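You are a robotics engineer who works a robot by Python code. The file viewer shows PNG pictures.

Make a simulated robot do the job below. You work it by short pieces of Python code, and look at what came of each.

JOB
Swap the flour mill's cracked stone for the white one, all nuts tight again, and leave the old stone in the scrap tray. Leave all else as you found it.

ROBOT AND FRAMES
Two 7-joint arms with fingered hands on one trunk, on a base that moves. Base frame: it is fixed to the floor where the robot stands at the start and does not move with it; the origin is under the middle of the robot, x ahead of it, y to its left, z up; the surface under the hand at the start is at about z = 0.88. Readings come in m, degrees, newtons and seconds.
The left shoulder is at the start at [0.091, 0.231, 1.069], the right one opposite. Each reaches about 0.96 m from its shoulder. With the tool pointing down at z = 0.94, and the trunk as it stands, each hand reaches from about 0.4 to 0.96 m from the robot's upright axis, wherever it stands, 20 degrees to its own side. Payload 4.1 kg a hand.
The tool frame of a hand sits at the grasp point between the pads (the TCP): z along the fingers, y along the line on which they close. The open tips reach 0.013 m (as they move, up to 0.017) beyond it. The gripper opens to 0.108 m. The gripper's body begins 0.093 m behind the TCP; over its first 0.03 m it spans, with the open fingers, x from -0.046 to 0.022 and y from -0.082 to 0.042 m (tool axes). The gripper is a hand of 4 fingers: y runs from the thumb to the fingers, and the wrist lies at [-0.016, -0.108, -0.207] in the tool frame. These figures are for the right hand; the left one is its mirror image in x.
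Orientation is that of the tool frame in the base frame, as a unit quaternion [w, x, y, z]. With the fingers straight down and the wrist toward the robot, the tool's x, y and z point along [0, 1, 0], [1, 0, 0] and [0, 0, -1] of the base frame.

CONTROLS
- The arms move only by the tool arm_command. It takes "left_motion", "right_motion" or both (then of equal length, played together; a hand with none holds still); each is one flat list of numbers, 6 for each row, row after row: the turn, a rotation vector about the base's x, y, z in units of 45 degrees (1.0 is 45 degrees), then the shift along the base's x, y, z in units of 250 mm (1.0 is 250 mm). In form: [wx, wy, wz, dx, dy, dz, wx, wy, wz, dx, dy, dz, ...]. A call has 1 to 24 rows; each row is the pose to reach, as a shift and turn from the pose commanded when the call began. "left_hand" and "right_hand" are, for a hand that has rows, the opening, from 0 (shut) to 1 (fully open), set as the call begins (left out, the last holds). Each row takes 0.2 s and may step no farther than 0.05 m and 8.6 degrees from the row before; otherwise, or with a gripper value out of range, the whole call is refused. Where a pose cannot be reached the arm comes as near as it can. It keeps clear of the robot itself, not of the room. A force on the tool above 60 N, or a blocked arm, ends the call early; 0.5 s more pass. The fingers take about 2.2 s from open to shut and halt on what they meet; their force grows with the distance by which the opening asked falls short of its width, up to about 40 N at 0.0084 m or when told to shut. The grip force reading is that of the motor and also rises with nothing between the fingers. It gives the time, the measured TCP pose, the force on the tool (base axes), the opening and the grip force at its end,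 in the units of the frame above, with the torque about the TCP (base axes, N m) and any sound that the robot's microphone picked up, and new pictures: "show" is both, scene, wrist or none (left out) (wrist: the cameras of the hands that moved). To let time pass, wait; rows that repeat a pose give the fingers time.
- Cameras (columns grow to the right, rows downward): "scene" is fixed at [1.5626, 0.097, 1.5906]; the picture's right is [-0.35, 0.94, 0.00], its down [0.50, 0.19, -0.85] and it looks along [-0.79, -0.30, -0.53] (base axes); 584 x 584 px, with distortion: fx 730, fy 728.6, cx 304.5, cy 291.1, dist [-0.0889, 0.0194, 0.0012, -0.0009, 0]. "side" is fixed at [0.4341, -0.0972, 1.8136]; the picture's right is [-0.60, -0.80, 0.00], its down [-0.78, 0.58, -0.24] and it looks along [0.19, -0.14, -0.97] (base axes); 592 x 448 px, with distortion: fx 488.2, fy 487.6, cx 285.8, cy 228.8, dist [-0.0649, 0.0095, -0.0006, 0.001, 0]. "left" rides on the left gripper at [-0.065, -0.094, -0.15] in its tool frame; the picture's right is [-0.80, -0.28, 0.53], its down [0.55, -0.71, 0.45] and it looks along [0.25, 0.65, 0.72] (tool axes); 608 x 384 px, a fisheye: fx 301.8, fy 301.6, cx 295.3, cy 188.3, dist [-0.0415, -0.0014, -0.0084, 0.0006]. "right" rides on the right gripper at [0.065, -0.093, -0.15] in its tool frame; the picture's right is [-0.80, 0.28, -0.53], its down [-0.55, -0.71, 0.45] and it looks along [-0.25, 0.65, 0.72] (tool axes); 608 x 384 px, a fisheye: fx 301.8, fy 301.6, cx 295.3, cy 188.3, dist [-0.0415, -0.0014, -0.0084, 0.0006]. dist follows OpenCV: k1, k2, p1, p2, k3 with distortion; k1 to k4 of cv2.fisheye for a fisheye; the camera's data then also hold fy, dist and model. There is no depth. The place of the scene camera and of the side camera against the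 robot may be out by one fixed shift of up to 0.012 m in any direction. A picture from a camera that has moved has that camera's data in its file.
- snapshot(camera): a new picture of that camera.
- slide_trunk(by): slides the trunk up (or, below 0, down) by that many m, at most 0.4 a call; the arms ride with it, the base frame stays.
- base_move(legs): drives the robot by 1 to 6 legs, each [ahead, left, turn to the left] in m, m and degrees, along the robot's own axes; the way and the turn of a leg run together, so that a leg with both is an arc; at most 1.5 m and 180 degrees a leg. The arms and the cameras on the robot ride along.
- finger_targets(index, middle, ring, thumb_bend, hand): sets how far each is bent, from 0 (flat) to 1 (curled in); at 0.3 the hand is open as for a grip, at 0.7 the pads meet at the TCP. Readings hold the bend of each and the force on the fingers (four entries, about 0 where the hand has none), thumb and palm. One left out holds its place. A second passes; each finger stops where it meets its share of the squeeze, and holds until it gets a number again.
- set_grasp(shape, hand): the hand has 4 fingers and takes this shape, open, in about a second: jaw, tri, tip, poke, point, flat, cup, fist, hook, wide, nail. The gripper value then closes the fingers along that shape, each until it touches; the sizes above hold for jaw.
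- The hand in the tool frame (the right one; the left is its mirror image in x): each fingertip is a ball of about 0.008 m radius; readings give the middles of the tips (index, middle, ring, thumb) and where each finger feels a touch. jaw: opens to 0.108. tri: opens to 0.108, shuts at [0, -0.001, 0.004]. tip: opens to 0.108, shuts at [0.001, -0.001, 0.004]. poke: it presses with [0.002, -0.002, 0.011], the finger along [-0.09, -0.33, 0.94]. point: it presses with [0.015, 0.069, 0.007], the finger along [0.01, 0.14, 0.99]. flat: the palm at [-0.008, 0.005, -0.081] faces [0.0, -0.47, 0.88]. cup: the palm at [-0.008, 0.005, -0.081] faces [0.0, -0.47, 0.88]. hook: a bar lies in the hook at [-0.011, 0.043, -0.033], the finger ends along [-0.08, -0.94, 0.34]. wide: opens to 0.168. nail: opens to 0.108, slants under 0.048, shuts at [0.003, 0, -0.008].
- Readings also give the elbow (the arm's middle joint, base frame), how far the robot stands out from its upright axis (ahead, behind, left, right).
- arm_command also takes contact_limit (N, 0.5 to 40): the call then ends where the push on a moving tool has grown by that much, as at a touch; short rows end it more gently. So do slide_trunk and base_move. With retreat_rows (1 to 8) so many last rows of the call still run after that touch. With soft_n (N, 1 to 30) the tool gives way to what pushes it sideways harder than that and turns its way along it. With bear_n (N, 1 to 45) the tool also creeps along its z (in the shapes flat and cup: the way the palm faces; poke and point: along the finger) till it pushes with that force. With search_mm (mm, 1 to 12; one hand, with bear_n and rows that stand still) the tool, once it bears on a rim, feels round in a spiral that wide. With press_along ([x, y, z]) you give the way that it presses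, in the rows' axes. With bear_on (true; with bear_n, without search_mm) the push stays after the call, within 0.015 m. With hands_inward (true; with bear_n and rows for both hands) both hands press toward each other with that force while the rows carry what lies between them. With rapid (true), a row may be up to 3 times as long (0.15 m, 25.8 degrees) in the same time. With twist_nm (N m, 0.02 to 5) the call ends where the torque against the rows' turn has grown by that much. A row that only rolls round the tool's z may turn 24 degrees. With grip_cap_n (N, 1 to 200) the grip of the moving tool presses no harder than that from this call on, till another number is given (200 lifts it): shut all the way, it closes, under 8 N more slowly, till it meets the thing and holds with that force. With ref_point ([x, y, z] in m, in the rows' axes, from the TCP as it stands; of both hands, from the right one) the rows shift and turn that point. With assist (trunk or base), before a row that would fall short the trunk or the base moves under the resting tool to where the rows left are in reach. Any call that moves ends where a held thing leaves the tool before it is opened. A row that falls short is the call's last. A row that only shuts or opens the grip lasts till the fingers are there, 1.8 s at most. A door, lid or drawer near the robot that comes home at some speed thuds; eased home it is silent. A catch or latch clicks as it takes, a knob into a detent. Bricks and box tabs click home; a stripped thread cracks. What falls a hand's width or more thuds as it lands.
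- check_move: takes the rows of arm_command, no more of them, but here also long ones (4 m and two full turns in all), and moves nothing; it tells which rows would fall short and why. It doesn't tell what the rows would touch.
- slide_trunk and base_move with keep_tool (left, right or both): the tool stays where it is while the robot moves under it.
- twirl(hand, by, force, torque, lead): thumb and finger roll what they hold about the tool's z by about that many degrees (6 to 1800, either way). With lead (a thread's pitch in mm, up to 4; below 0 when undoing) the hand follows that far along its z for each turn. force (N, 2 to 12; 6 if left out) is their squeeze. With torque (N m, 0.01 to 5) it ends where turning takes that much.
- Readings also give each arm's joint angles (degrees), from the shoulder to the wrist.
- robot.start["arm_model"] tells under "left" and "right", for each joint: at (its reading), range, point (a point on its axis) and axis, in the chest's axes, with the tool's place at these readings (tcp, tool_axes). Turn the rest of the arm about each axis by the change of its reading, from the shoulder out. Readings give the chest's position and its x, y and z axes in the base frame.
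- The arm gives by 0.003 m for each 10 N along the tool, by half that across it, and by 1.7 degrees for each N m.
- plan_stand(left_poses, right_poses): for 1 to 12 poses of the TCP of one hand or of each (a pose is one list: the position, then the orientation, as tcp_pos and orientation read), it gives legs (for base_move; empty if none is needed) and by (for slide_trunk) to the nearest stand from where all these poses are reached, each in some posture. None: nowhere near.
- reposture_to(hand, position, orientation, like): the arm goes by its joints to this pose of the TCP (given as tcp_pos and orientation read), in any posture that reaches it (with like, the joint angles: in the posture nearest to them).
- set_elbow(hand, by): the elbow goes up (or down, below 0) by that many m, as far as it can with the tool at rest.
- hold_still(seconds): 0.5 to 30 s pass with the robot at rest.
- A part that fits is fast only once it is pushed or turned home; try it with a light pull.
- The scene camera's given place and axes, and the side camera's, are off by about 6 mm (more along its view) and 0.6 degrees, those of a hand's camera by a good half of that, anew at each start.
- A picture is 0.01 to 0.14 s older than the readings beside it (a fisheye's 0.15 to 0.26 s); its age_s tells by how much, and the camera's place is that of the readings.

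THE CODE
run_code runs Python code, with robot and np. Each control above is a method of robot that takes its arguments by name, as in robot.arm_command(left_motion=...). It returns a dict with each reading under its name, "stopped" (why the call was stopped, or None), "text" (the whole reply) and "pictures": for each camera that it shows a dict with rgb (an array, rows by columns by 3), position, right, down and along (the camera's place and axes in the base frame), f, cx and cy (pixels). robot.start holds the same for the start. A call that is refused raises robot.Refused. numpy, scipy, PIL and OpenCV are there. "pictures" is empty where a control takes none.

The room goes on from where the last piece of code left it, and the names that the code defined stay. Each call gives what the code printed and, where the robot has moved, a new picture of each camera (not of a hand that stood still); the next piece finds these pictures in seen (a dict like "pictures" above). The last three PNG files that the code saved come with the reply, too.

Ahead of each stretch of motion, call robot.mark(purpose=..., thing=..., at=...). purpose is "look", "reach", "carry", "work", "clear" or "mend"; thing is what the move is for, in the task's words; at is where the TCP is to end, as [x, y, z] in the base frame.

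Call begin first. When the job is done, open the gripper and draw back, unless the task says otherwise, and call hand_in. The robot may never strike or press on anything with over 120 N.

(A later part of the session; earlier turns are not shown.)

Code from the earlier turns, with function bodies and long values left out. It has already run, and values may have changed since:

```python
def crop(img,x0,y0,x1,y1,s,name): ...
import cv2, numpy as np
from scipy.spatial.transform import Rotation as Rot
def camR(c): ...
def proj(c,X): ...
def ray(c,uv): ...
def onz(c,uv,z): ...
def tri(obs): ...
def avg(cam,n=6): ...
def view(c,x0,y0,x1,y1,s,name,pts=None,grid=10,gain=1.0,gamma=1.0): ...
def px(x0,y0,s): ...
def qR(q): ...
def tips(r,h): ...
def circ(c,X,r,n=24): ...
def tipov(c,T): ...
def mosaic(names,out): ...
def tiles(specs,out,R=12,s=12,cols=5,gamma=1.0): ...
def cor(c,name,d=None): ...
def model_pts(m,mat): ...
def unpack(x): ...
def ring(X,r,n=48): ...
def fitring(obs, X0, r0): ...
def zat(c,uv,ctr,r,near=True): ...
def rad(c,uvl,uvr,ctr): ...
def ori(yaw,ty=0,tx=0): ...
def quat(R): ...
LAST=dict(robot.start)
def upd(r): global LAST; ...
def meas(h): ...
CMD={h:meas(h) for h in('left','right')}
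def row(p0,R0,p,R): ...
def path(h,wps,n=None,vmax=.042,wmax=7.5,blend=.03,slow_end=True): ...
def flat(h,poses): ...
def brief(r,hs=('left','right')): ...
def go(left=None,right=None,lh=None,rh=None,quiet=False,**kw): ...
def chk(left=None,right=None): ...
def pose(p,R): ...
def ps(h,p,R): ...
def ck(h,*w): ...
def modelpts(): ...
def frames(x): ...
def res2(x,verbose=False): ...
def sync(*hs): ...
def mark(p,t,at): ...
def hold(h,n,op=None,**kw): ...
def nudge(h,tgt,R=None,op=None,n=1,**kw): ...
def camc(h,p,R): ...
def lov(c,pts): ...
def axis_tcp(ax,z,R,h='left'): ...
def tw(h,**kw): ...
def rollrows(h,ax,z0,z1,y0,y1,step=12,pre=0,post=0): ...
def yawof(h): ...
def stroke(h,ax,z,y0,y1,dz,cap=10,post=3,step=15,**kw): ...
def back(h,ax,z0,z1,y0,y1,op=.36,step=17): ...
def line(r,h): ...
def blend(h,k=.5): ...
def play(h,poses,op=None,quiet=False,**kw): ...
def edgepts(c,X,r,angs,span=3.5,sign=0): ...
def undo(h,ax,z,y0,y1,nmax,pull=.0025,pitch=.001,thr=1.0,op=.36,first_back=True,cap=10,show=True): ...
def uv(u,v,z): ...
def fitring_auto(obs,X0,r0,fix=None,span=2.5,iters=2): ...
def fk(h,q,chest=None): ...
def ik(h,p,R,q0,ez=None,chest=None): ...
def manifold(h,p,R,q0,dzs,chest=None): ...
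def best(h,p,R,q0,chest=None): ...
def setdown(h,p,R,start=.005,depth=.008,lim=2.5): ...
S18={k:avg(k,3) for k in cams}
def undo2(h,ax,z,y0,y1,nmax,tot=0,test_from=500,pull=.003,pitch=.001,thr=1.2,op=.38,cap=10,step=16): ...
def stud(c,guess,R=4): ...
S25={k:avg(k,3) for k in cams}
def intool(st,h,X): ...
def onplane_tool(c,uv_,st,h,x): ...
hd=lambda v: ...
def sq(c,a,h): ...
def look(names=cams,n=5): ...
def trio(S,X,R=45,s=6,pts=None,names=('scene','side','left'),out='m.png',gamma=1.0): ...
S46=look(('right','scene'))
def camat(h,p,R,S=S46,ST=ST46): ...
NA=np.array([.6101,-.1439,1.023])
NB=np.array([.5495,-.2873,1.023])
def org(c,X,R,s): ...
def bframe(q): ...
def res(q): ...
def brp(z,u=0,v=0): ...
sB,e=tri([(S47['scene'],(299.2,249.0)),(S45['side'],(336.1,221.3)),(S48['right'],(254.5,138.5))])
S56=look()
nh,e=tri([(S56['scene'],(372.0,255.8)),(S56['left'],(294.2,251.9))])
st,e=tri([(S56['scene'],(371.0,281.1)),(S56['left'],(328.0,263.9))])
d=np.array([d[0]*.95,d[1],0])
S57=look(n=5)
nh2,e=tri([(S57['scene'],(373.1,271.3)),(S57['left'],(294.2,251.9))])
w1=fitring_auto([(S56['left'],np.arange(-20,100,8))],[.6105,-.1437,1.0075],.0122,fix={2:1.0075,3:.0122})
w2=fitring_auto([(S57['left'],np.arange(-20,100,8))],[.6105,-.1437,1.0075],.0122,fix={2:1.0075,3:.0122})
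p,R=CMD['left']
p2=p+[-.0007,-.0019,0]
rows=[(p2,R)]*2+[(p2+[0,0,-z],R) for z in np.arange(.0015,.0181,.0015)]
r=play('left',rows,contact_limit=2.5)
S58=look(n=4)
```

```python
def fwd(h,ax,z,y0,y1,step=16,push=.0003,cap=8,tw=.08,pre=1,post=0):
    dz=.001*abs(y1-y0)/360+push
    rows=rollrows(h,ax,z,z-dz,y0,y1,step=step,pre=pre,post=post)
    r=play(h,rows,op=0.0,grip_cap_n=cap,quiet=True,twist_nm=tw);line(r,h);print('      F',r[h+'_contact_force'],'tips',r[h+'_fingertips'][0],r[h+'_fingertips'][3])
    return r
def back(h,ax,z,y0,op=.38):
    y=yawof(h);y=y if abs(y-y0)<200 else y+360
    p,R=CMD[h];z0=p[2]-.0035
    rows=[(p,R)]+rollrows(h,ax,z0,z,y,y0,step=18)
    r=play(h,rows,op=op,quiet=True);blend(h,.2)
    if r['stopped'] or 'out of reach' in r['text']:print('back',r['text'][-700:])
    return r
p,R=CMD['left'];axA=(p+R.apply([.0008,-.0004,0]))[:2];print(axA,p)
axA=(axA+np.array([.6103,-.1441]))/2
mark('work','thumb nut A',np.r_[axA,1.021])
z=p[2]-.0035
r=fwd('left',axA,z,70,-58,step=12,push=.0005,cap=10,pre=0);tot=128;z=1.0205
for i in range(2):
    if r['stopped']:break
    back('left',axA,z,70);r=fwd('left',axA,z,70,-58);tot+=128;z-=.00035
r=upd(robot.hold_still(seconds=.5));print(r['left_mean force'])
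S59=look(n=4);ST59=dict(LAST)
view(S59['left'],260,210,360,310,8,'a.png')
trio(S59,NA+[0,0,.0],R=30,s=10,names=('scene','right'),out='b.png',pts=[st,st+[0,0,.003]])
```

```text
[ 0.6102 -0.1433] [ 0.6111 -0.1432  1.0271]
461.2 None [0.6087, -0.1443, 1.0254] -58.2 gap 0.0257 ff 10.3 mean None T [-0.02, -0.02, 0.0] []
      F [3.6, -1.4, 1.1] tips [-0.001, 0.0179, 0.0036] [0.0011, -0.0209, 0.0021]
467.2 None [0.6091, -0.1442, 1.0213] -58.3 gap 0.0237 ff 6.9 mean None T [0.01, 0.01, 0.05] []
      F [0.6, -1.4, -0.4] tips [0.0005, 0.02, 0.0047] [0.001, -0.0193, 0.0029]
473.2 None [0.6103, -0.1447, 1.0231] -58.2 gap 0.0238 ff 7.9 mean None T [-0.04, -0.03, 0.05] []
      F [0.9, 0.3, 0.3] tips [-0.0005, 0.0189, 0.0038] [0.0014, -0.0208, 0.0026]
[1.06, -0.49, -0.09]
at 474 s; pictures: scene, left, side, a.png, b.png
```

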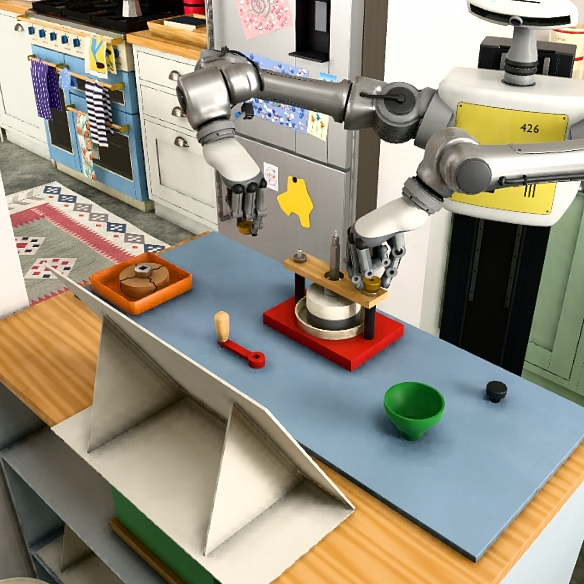

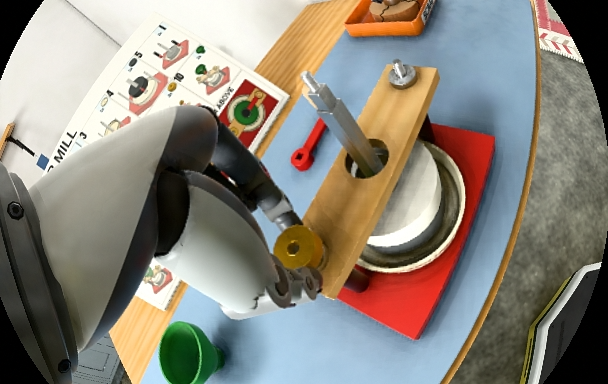

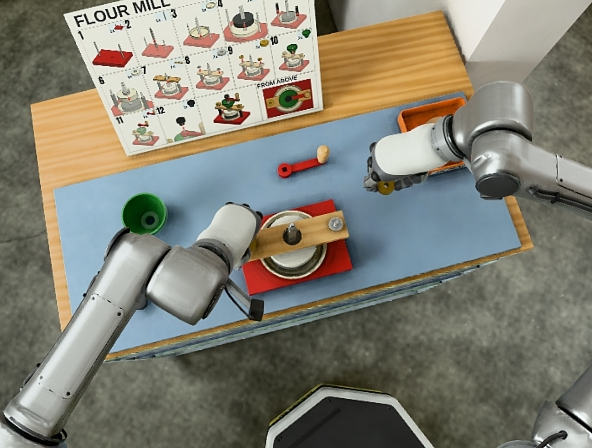

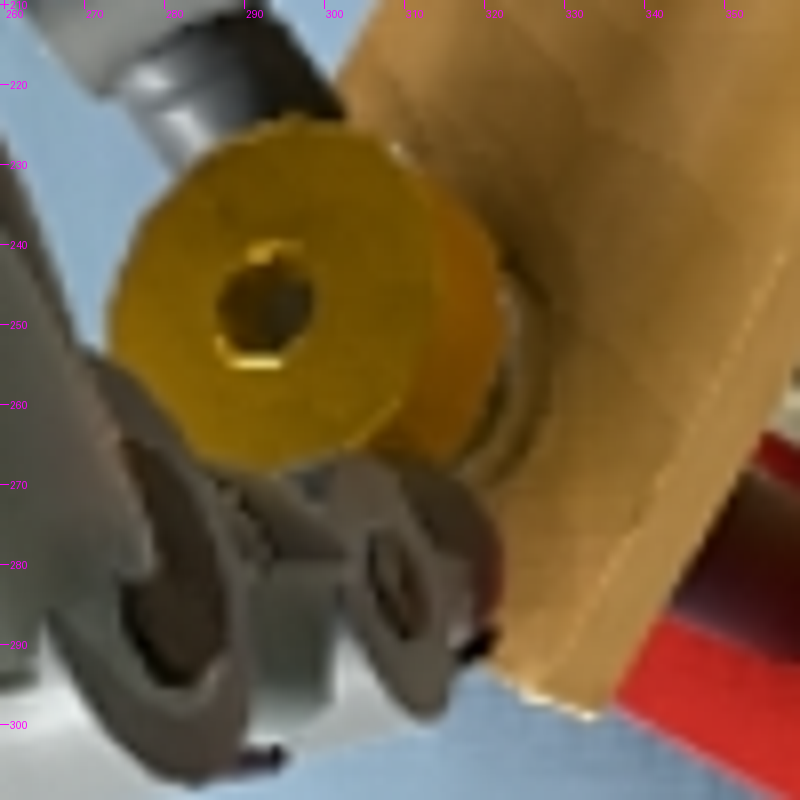

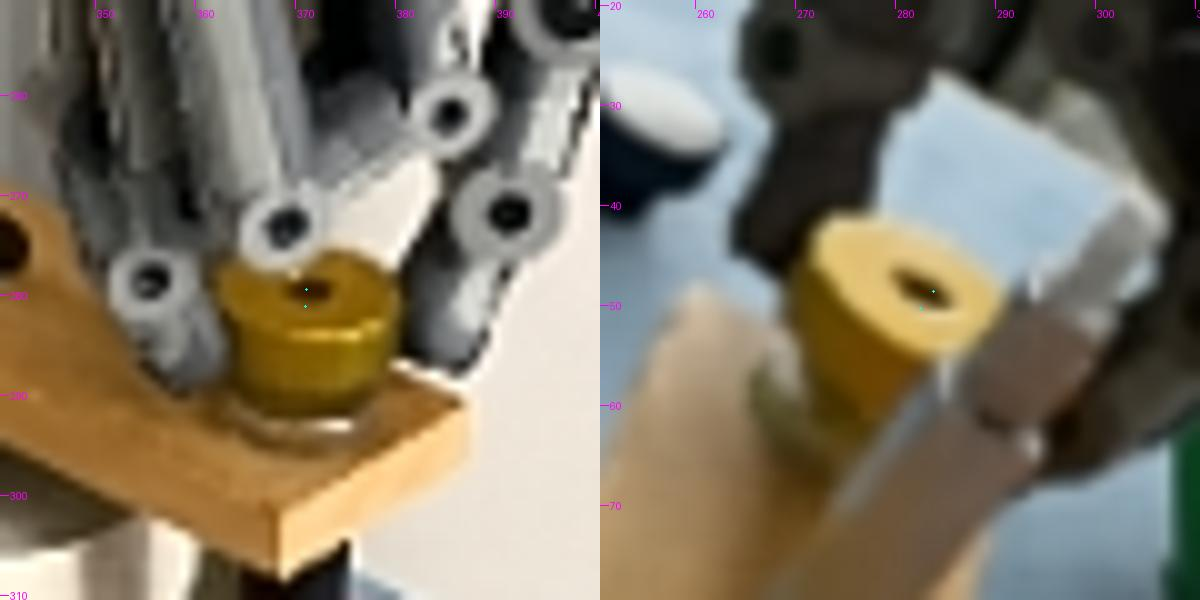

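```python
for i in range(4):
    back('left',axA,z,70);r=fwd('left',axA,z,70,-58,step=16 if tot<700 else 11,tw=.10);z-=.00035
    tot+=70-yawof('left')
    if r['stopped']:break
print(tot,z)
S60=look(n=4);ST60=dict(LAST)
def cmp(n,X,Ss,R=20,s=14,out='m.png',gamma=1.0):
    fs=[]
    for i,S in enumerate(Ss):
        u=proj(Ss[-1][n],X)[0];view(S[n],u[0]-R,u[1]-R,u[0]+R,u[1]+R,s,f'/tmp/{i}.jpg',gamma=gamma);fs.append(f'/tmp/{i}.jpg')
    mosaic(fs,out)
cmp('scene',NA,[S18,S59,S60]);view(S60['left'],260,210,360,310,8,'a.png')
```

```text
480.5 None [0.6099, -0.145, 1.022] -58.2 gap 0.025 ff 6.9 mean None T [0.01, 0.0, 0.05] []
      F [1.8, 0.5, -1.4] tips [-0.0007, 0.0187, 0.0038] [0.0019, -0.0205, 0.0028]
487.4 None [0.6095, -0.1452, 1.0218] -58.3 gap 0.0231 ff 7.6 mean None T [0.01, -0.01, 0.03] []
      F [2.3, 0.7, 1.4] tips [-0.0005, 0.0182, 0.0045] [0.0008, -0.0213, 0.0031]
494.2 None [0.6087, -0.1434, 1.0217] -58.3 gap 0.0254 ff 6.9 mean None T [-0.05, 0.02, 0.03] []
      F [-0.4, -1.0, -0.7] tips [0.0008, 0.0192, 0.0042] [0.0003, -0.0202, 0.0031]
501.7 None [0.61, -0.1439, 1.0207] -58.0 gap 0.0242 ff 7.0 mean None T [-0.03, -0.03, 0.03] []
      F [0.6, -2.2, 0.3] tips [0.0007, 0.0188, 0.0037] [0.0007, -0.0202, 0.0031]
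896.7831670610353 1.0183999999999995
at 502 s; pictures: scene, side, m.png, a.png
```

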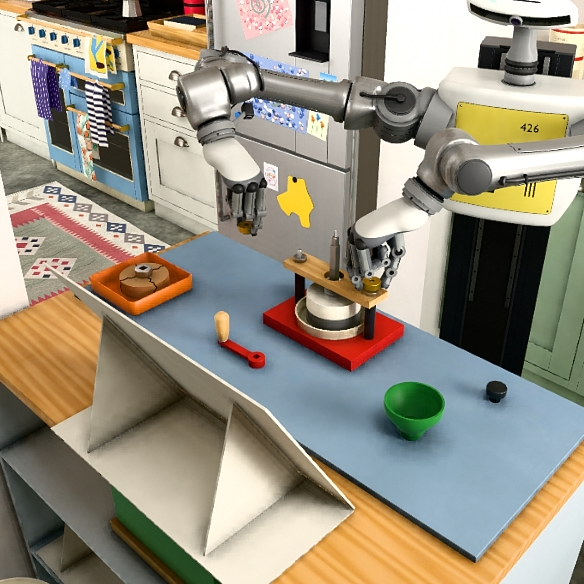

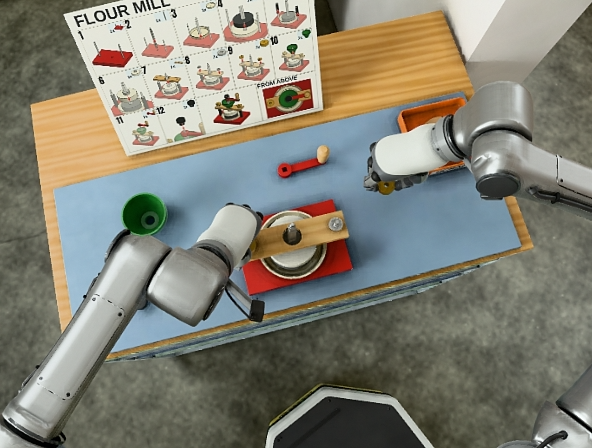

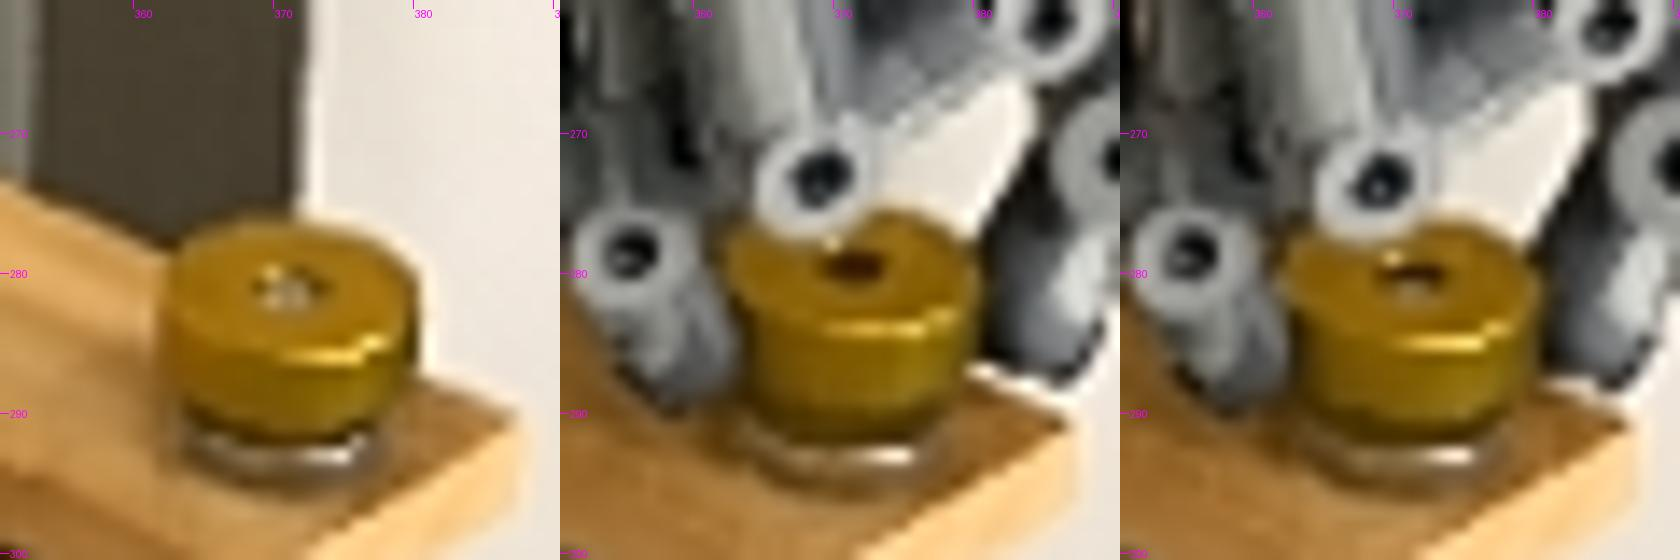

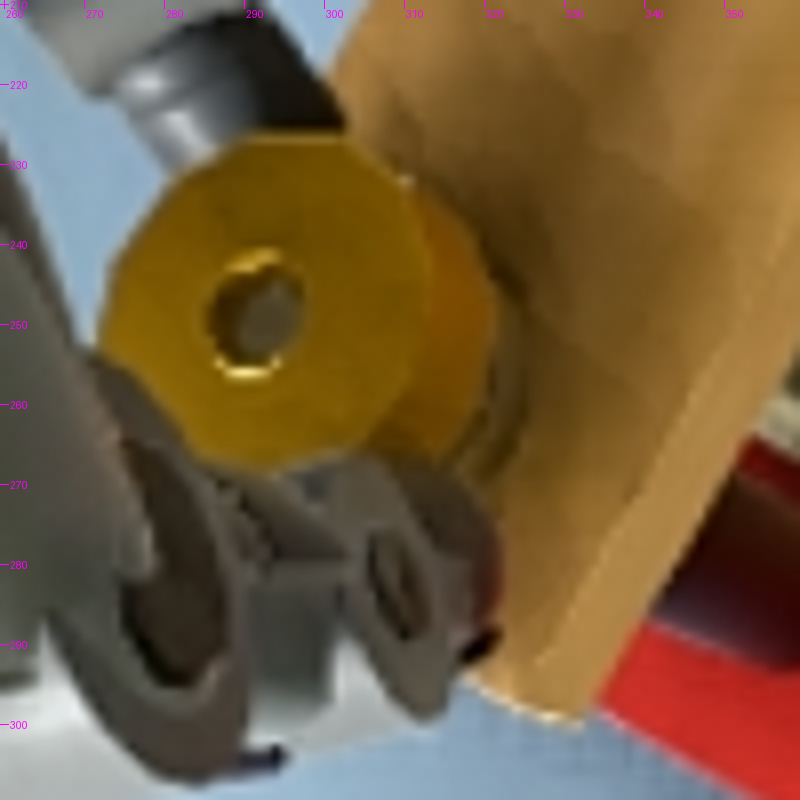

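```python
for i in range(5):
    back('left',axA,z,70);r=fwd('left',axA,z,70,-58,step=9,tw=.08);z=max(z-.00035,1.0175)
    tot+=70-yawof('left')
    if r['stopped']:break
print(tot,z);print([l for l in r['text'].split('\n') if 'row' in l or 'sound' in l or 'heard' in l])
S61=look(n=4);ST61=dict(LAST)
cmp('scene',NA,[S18,S60,S61]);view(S61['left'],260,210,360,310,8,'a.png')
```

```text
509.1 None [0.6099, -0.1456, 1.0219] -58.1 gap 0.0225 ff 6.9 mean None T [-0.02, -0.02, 0.01] []
      F [-1.1, -1.5, -0.4] tips [-0.0009, 0.0176, 0.0049] [0.0011, -0.0204, 0.0031]
517.3 None [0.6098, -0.1435, 1.0202] -58.0 gap 0.0237 ff 7.8 mean None T [-0.05, -0.01, 0.0] []
      F [0.2, -1.3, 0.3] tips [-0.001, 0.0204, 0.005] [0.001, -0.0199, 0.0031]
525.4 None [0.611, -0.1451, 1.0198] -58.1 gap 0.0235 ff 5.9 mean None T [0.0, 0.04, 0.0] []
      F [1.4, -2.1, 0.6] tips [-0.0006, 0.0192, 0.0039] [0.0006, -0.0203, 0.0026]
532.8 None [0.6095, -0.1441, 1.0225] -57.7 gap 0.0236 ff 7.7 mean None T [0.0, 0.01, 0.11] []
      F [1.4, -0.3, -0.5] tips [-0.0001, 0.019, 0.0054] [0.0005, -0.0213, 0.0014]
538.5 stopped in row 9 (left hand): the torque grew by the amount asked; the commanded pose is now the measured one [0.6113, -0.1433, 1.0197] 23.0 gap 0.0226 ff 8.1 mean None T [-0.01, -0.01, 0.01] []
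      F [0.9, 2.2, 0.0] tips [0.0007, 0.0183, 0.0051] [0.0009, -0.0215, 0.0034]
1455.6205488711498 1.0175
['stopped in row 9 (left hand): the torque grew by the amount asked; the commanded pose is now the measured one']
at 538 s; pictures: scene, left, side, m.png, a.png
```

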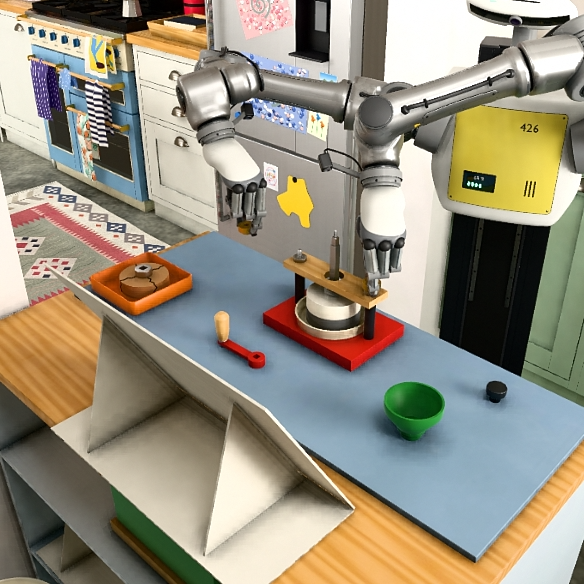

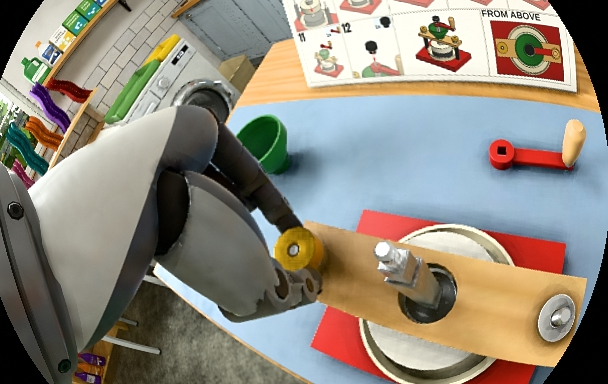

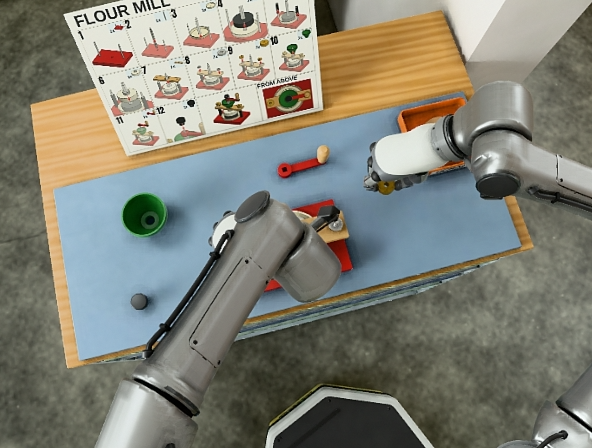

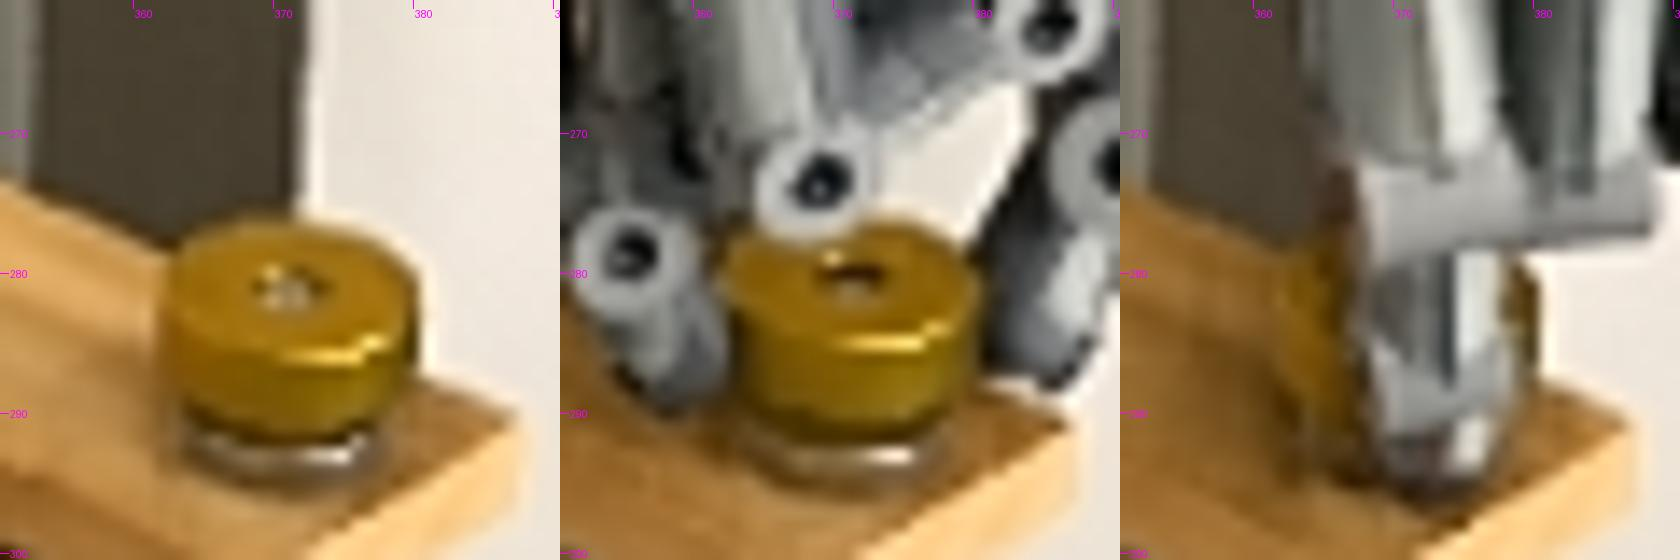

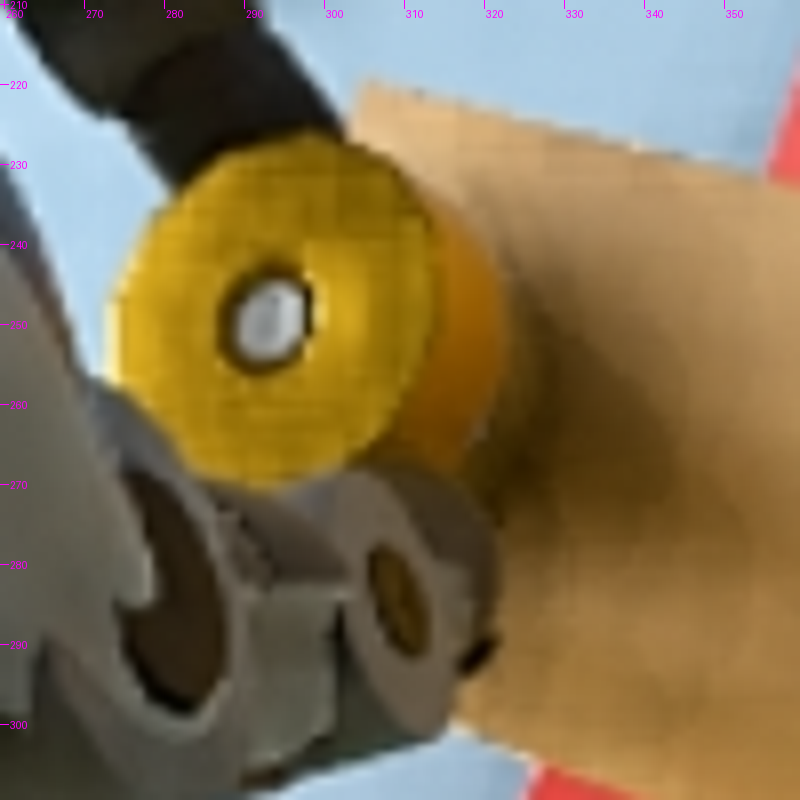

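```python
def snug(h,tmax=.16,step=3,nmax=10,cap=16):
    p,R=CMD[h];out=[]
    for i in range(1,nmax+1):
        Rn=Rot.from_rotvec([0,0,-np.radians(step*i)])*R
        r=play(h,[(p,Rn)]*(2 if i==1 else 1),op=0.0,grip_cap_n=cap,quiet=True);line(r,h);out.append(r[h+'_torque'][2])
        if r[h+'_torque'][2]>=tmax or r['stopped']:break
    return out
snug('left',nmax=8)
S62=look(('left',),n=4)
view(S61['left'],260,210,360,310,8,'/tmp/a.jpg');view(S62['left'],260,210,360,310,8,'/tmp/b.jpg');mosaic(['/tmp/a.jpg','/tmp/b.jpg'],'m.png')
```

```text
539.4 None [0.6114, -0.1433, 1.0195] 20.3 gap 0.0223 ff 15.7 mean None T [0.03, 0.01, 0.13] []
540.1 None [0.6113, -0.1433, 1.0195] 17.4 gap 0.0223 ff 16.3 mean None T [0.03, -0.01, 0.15] []
540.9 None [0.6113, -0.1434, 1.0195] 14.4 gap 0.0223 ff 16.4 mean None T [0.03, -0.01, 0.17] []
at 541 s; pictures: scene, left, side, m.png
```

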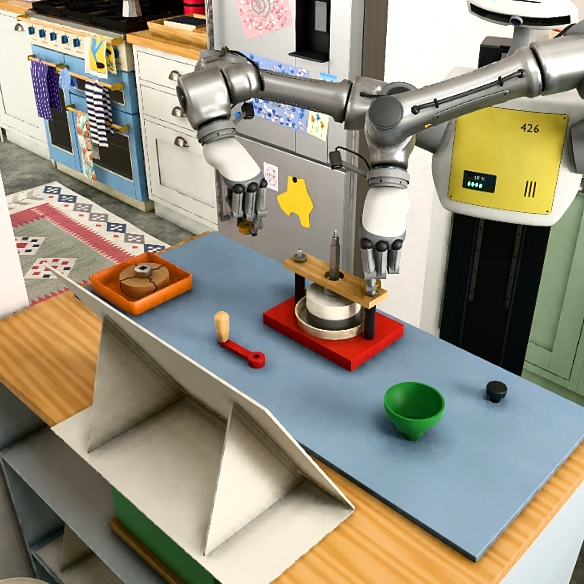

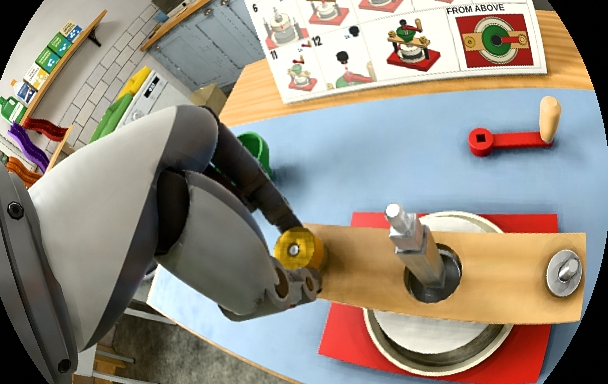

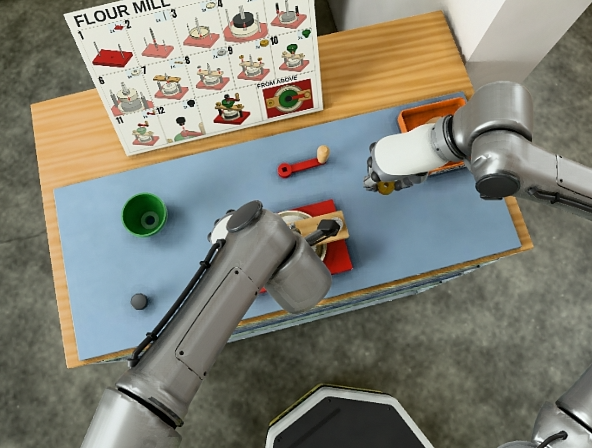

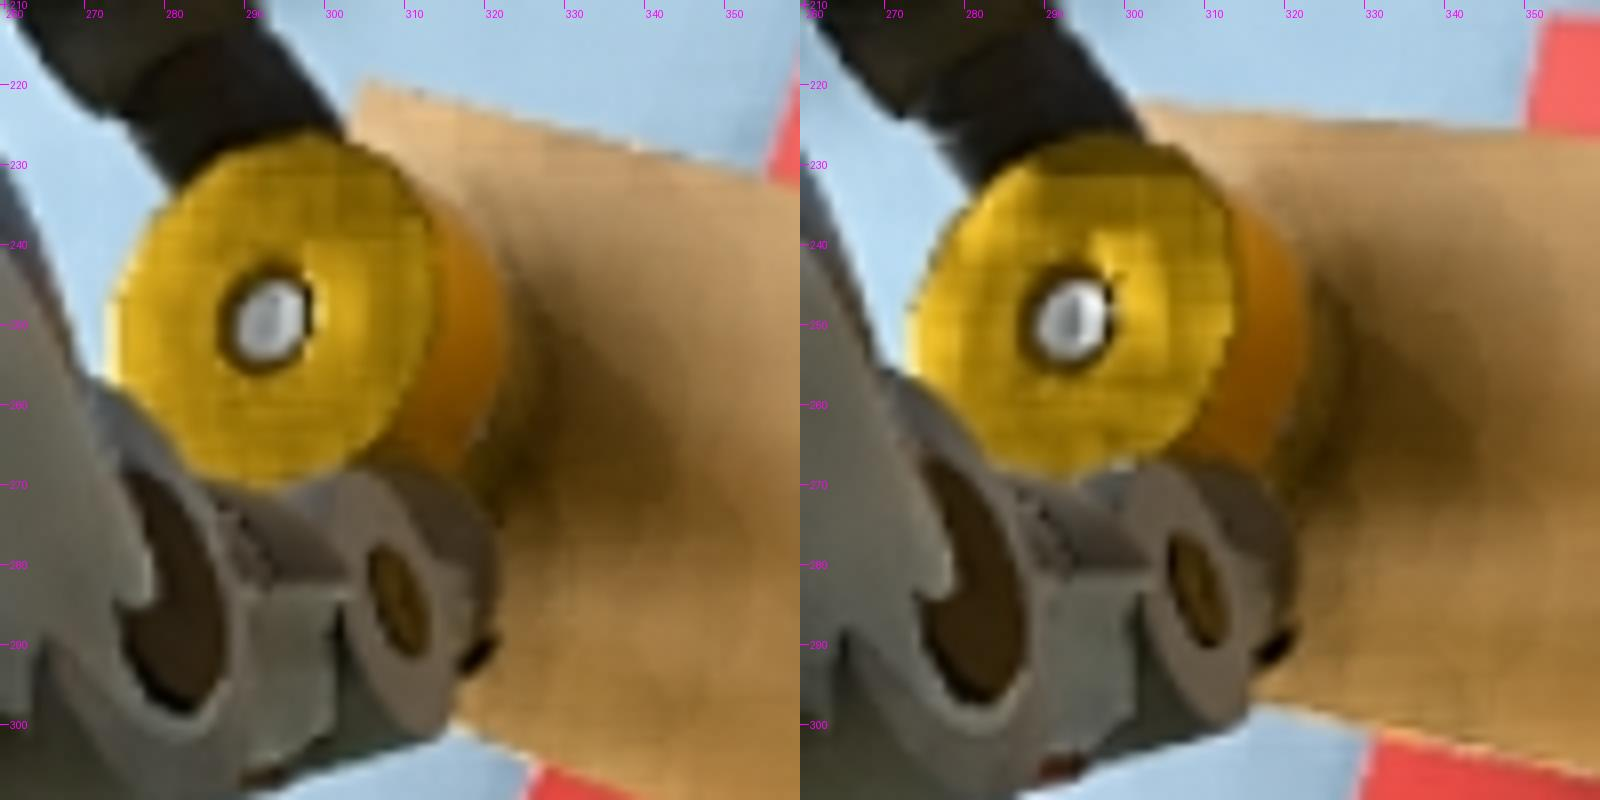

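```python
p,R=CMD['left'];HP=np.array([.7880,-.0315,.9529]);RHP=ori(-15)
W=[(p+[.03,.03,.05],ori(8)),(HP+[-.03,-.01,.085],ori(-10)),(HP+[0,0,.045],RHP,.02)]
print(ck('left',(p+[0,0,.03],R),*[w[:2] for w in W],(HP,RHP)))
mark('clear','thumb nut A',p+[0,0,.035])
play('left',[(p,R)]*2+[(p+[0,0,z],R) for z in (.005,.016,.03)],op=.5,grip_cap_n=9,quiet=True)
mark('reach','hopper',HP+[0,0,.045])
go(left=W,vmax=.035,lh=.95)
r=upd(robot.set_grasp(shape='tri',hand='left'))
Sx=look(('right',));STx=dict(LAST)
view(Sx['right'],255,195,345,305,7,'/tmp/a.jpg');view(S25['right'],255,195,345,305,7,'/tmp/b.jpg');view(S46['right'],255,195,345,305,7,'/tmp/c.jpg');mosaic(['/tmp/a.jpg','/tmp/b.jpg','/tmp/c.jpg'],'m.png')
print(LAST['right_fingertips'],LAST['right_joint angles'],CMD['right'][0],meas('right')[0])
```

```text
every row is in reach
t=546.0 stopped=None
 left: p=[0.7851, -0.0343, 0.9993] yaw=-15.0 z=[ 0.001 -0.002 -1.   ] F=[-0.6, 1.2, -0.2] T=[-0.02, 0.02, 0.01] gap=0.1027 gf=0.1 ff=[0.0, 0.0, 0.0, 0.0, 0.0, 0.0]
[[-0.0004, 0.018, 0.0036], [-0.009, -0.0028, -0.063], [-0.027, -0.0042, -0.071], [-0.0002, -0.0213, 0.0028]] [47.9, 95.0, -28.9, 115.5, 117.1, -65.8, -19.0] [ 0.545 -0.385  1.05 ] [ 0.5444 -0.3856  1.0477]
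at 547 s; pictures: scene, left, side, m.png
```

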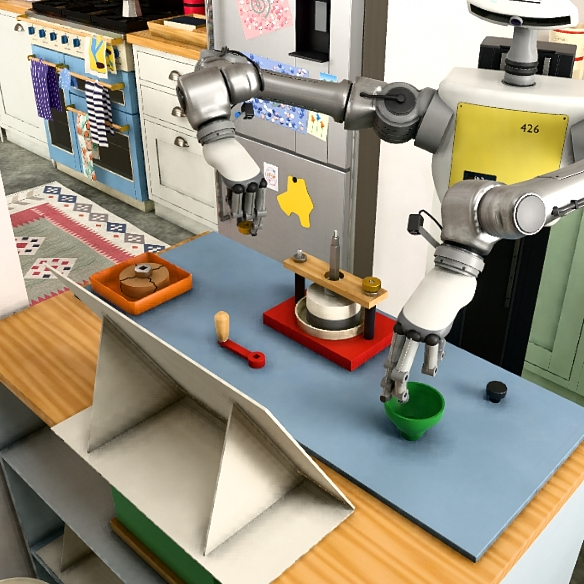

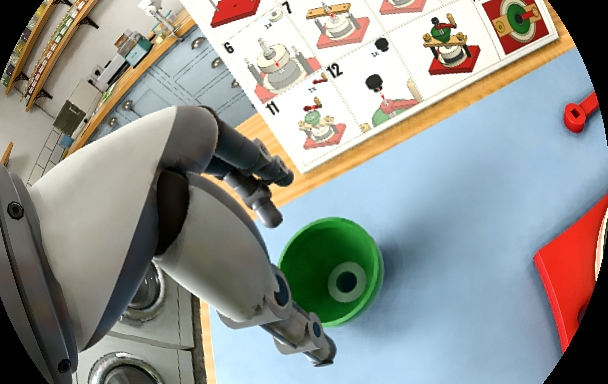

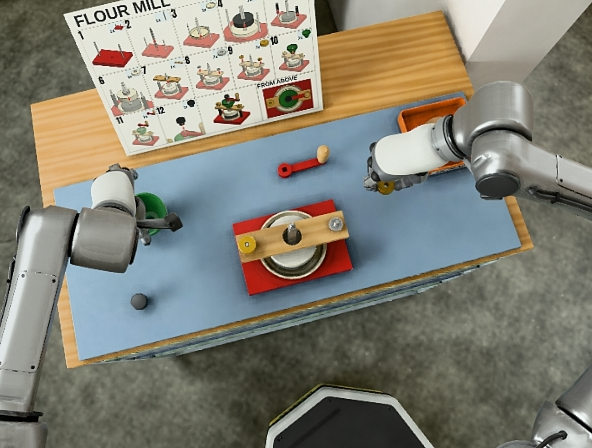

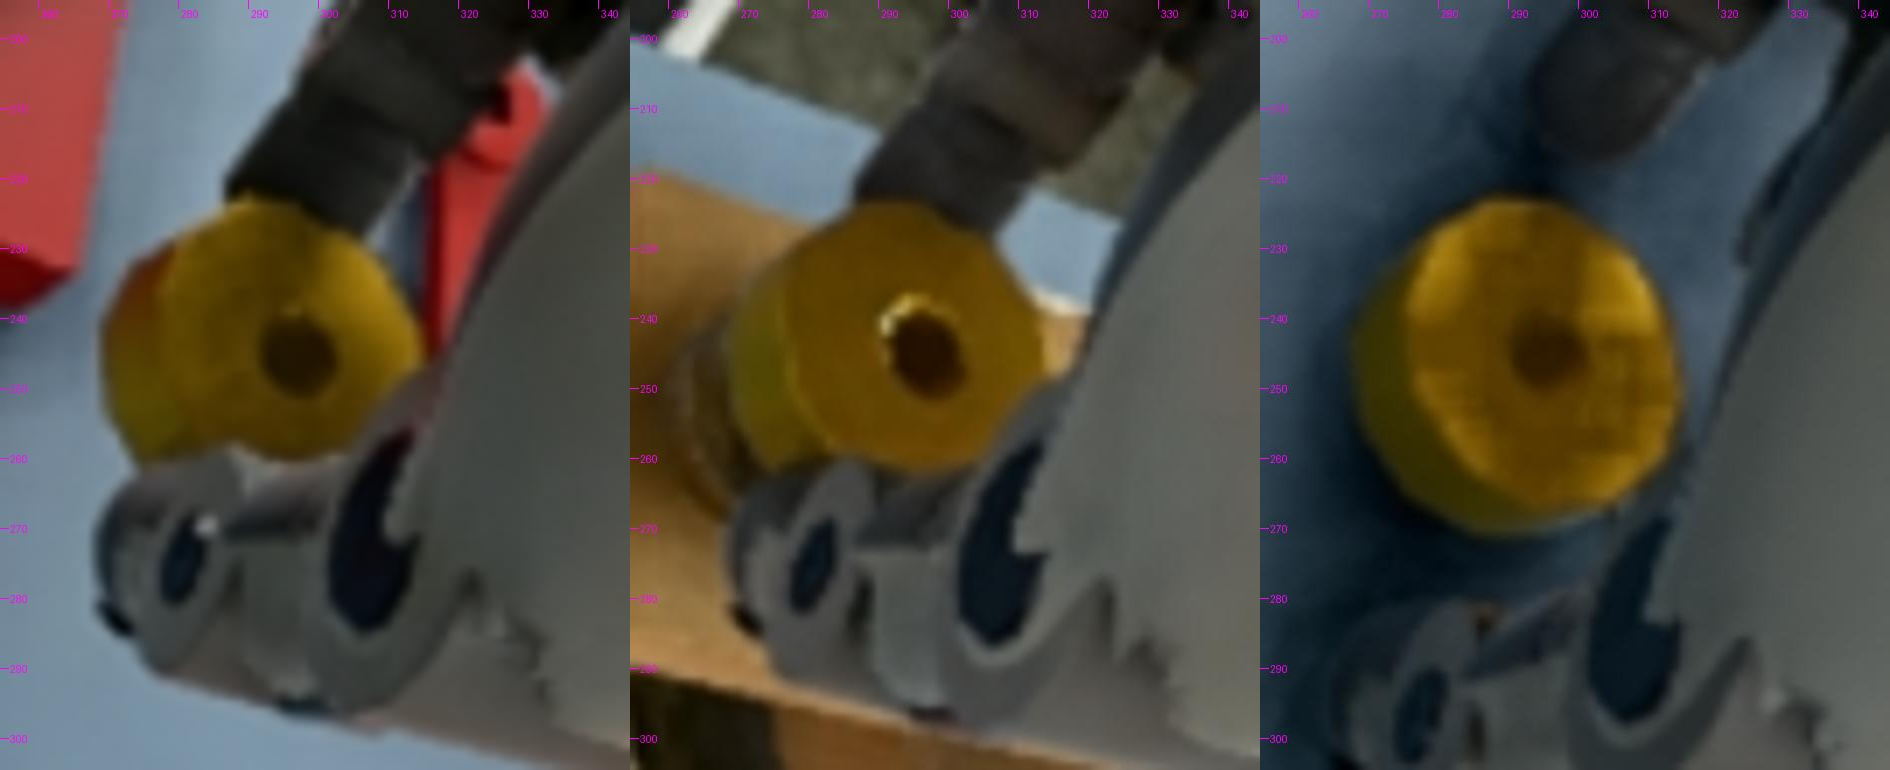

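```python
R143=ori(143);hv=np.array([.5485,-.2885,1.062])
W=[(np.array([.547,-.33,1.065]),ori(100)),(hv,R143,.015)]
print(ck('right',*[w[:2] for w in W],(hv-[0,0,.04],R143),(hv-[0,0,.04],ori(70)),(hv-[0,0,.04],ori(0))))
mark('carry','thumb nut B',[.5485,-.2885,1.027])
go(right=W,vmax=.03)
S63=look();ST63=dict(LAST);print(LAST['right_joint angles'])
view(S63['right'],235,205,335,305,8,'a.png',pts=proj(S63['right'],[sB]))
trio(S63,NB+[0,0,.018],R=28,s=12,names=('scene','side'),out='b.png',pts=[sB,sB+[0,0,.04]])
u=proj(S63['right'],sB)[0];view(S63['right'],u[0]-26,u[1]-16,u[0]+14,u[1]+24,20,'c.png',gamma=2,grid=5)
```

```text
every row is in reach
t=550.1 stopped=None
 right: p=[0.5464, -0.2886, 1.0618] yaw=143.2 z=[-0.003 -0.004 -1.   ] F=[0.5, -0.1, -0.9] T=[0.01, 0.01, -0.03] gap=0.0234 gf=10.3 ff=[8.9, 0.0, 0.1, 0.0, 9.0, 0.0]
[75.7, 66.2, -44.8, 94.0, 136.0, -112.7, -81.5]
at 550 s; pictures: scene, right, side, a.png, b.png, c.png
```

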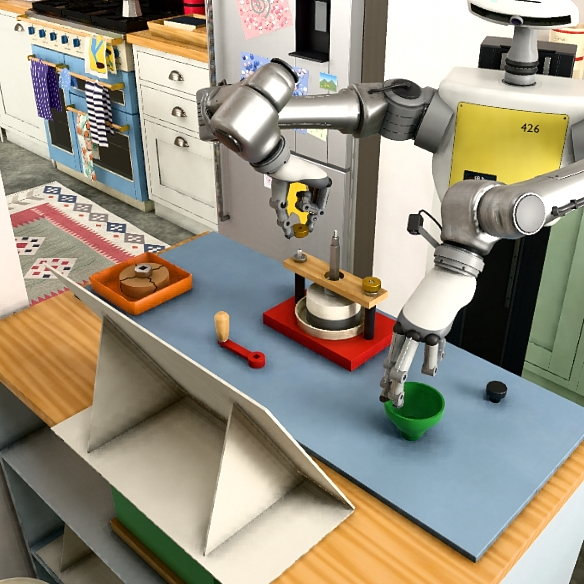

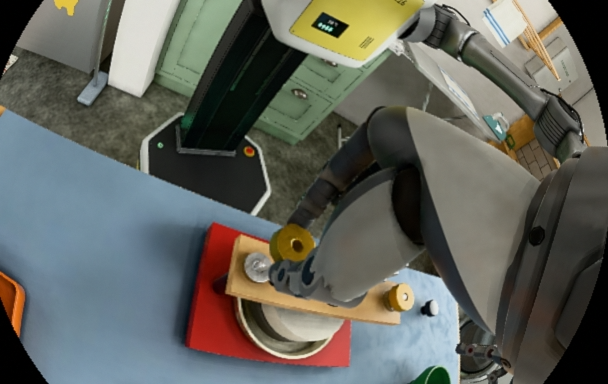

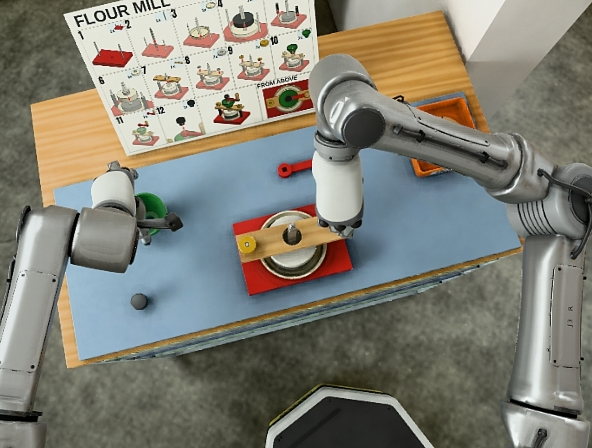

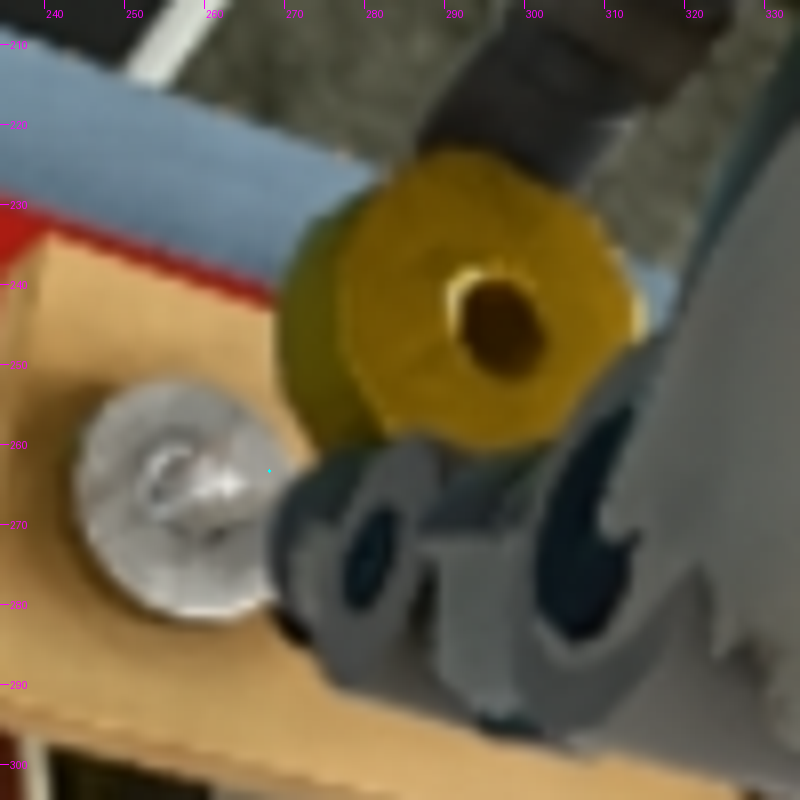

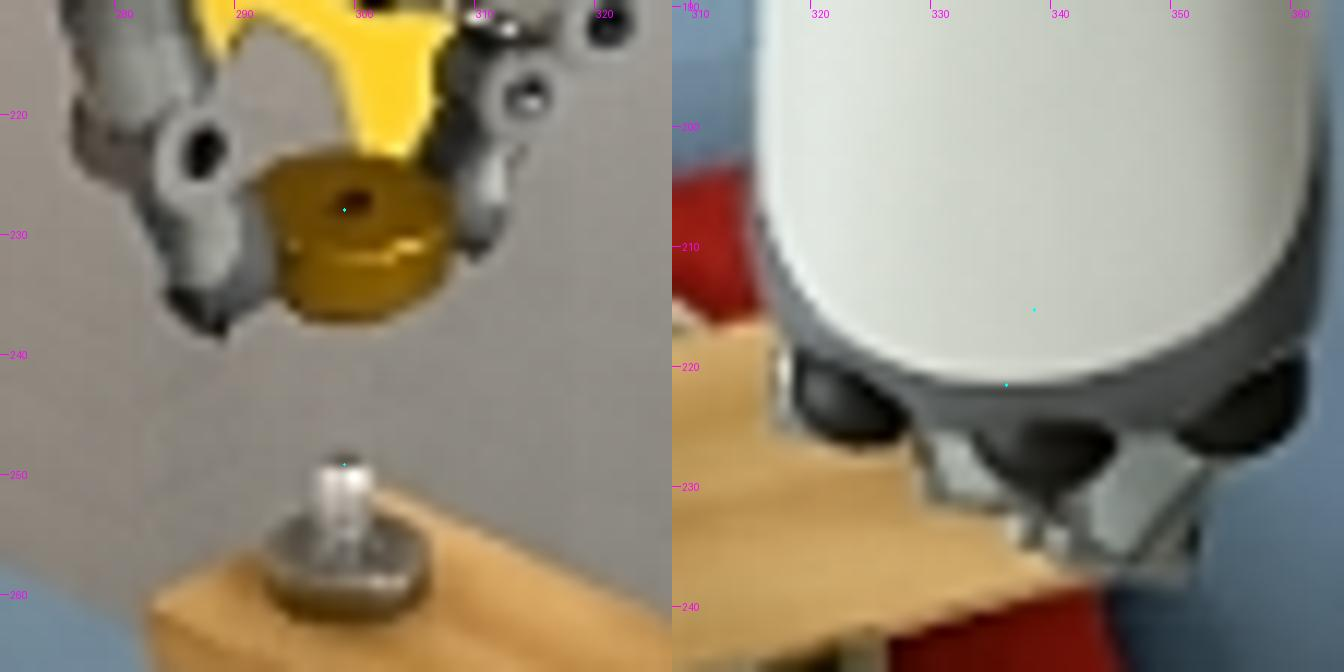

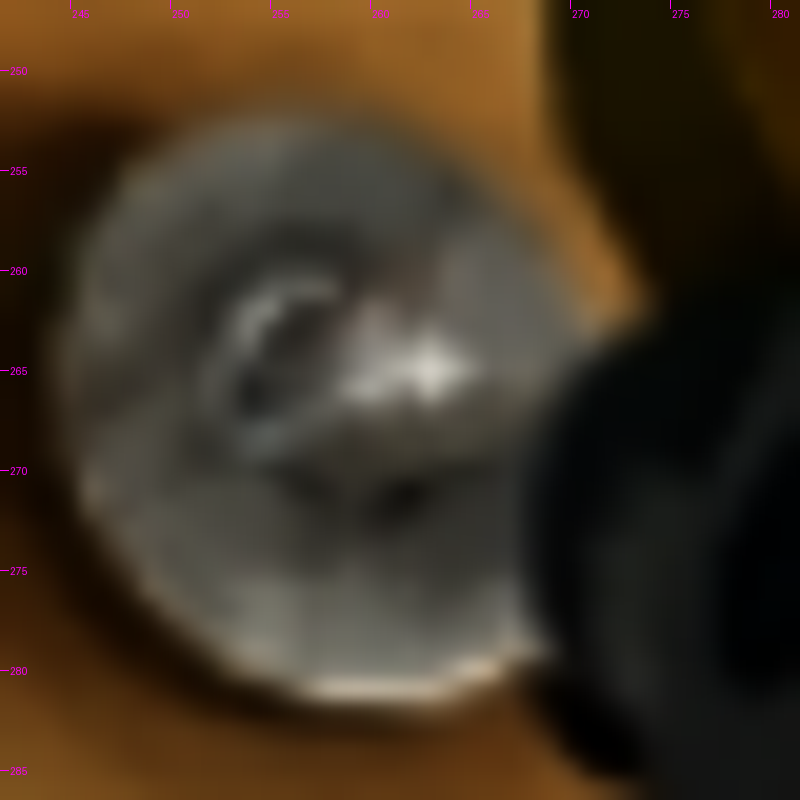

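```python
nh,e=tri([(S63['scene'],(299.9,227.3)),(S63['right'],(297.0,245.0))]);print(nh,e,intool(ST63,'right',nh))
stB,e=tri([(S63['scene'],(299.2,249.0)),(S63['right'],(266.6,261.6))]);print(stB,e,nh-stB)
w1=fitring_auto([(S63['right'],np.arange(-200,-20,8))],[.549,-.288,1.0075],.0122,fix={2:1.0075,3:.0122});print(w1)
d=stB-nh;dz=-d[2]-.0155-.002;d[2]=0
p,R=CMD['right']
rows=[(p+d*k+[0,0,-dz*z],R) for k,z in((.4,.12),(.8,.36),(1,.62),(1,.84),(1,.96),(1,1),(1,1))]
r=play('right',rows)
S64=look(('scene','right'),n=6);ST64=dict(LAST)
view(S64['right'],235,205,335,305,8,'a.png')
trio(S64,NB+[0,0,.005],R=24,s=16,names=('scene',),out='b.png',pts=[stB,stB+[0,0,.0175]])
w2=fitring_auto([(S64['right'],np.arange(-170,-70,6))],w1[0][:3],.0122,fix={2:1.0075,3:.0122});print(w2)
```

```text
[ 0.5477 -0.2874  1.0621] [array([-0.2,  0.2]), array([ 0.5, -0.6])] [-0.0018 -0.0003 -0.0003]
[ 0.5478 -0.2883  1.0213] [array([0., 0.]), array([-0., -0.])] [-0.0001  0.0009  0.0407]
(array([ 0.5485, -0.2881,  1.0075,  0.0122]), np.float64(0.14), 23)
t=552.0 stopped=None
 right: p=[0.5484, -0.2913, 1.0379] yaw=143.2 z=[-0.003 -0.004 -1.   ] F=[-0.7, -0.3, -0.2] T=[-0.02, -0.01, 0.0] gap=0.0234 gf=9.7 ff=[8.9, 0.0, 0.0, 0.0, 8.9, 0.1]
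(array([ 0.5478, -0.289 ,  1.0075,  0.0122]), np.float64(0.29), 17)
at 552 s; pictures: scene, right, side, a.png, b.png
```

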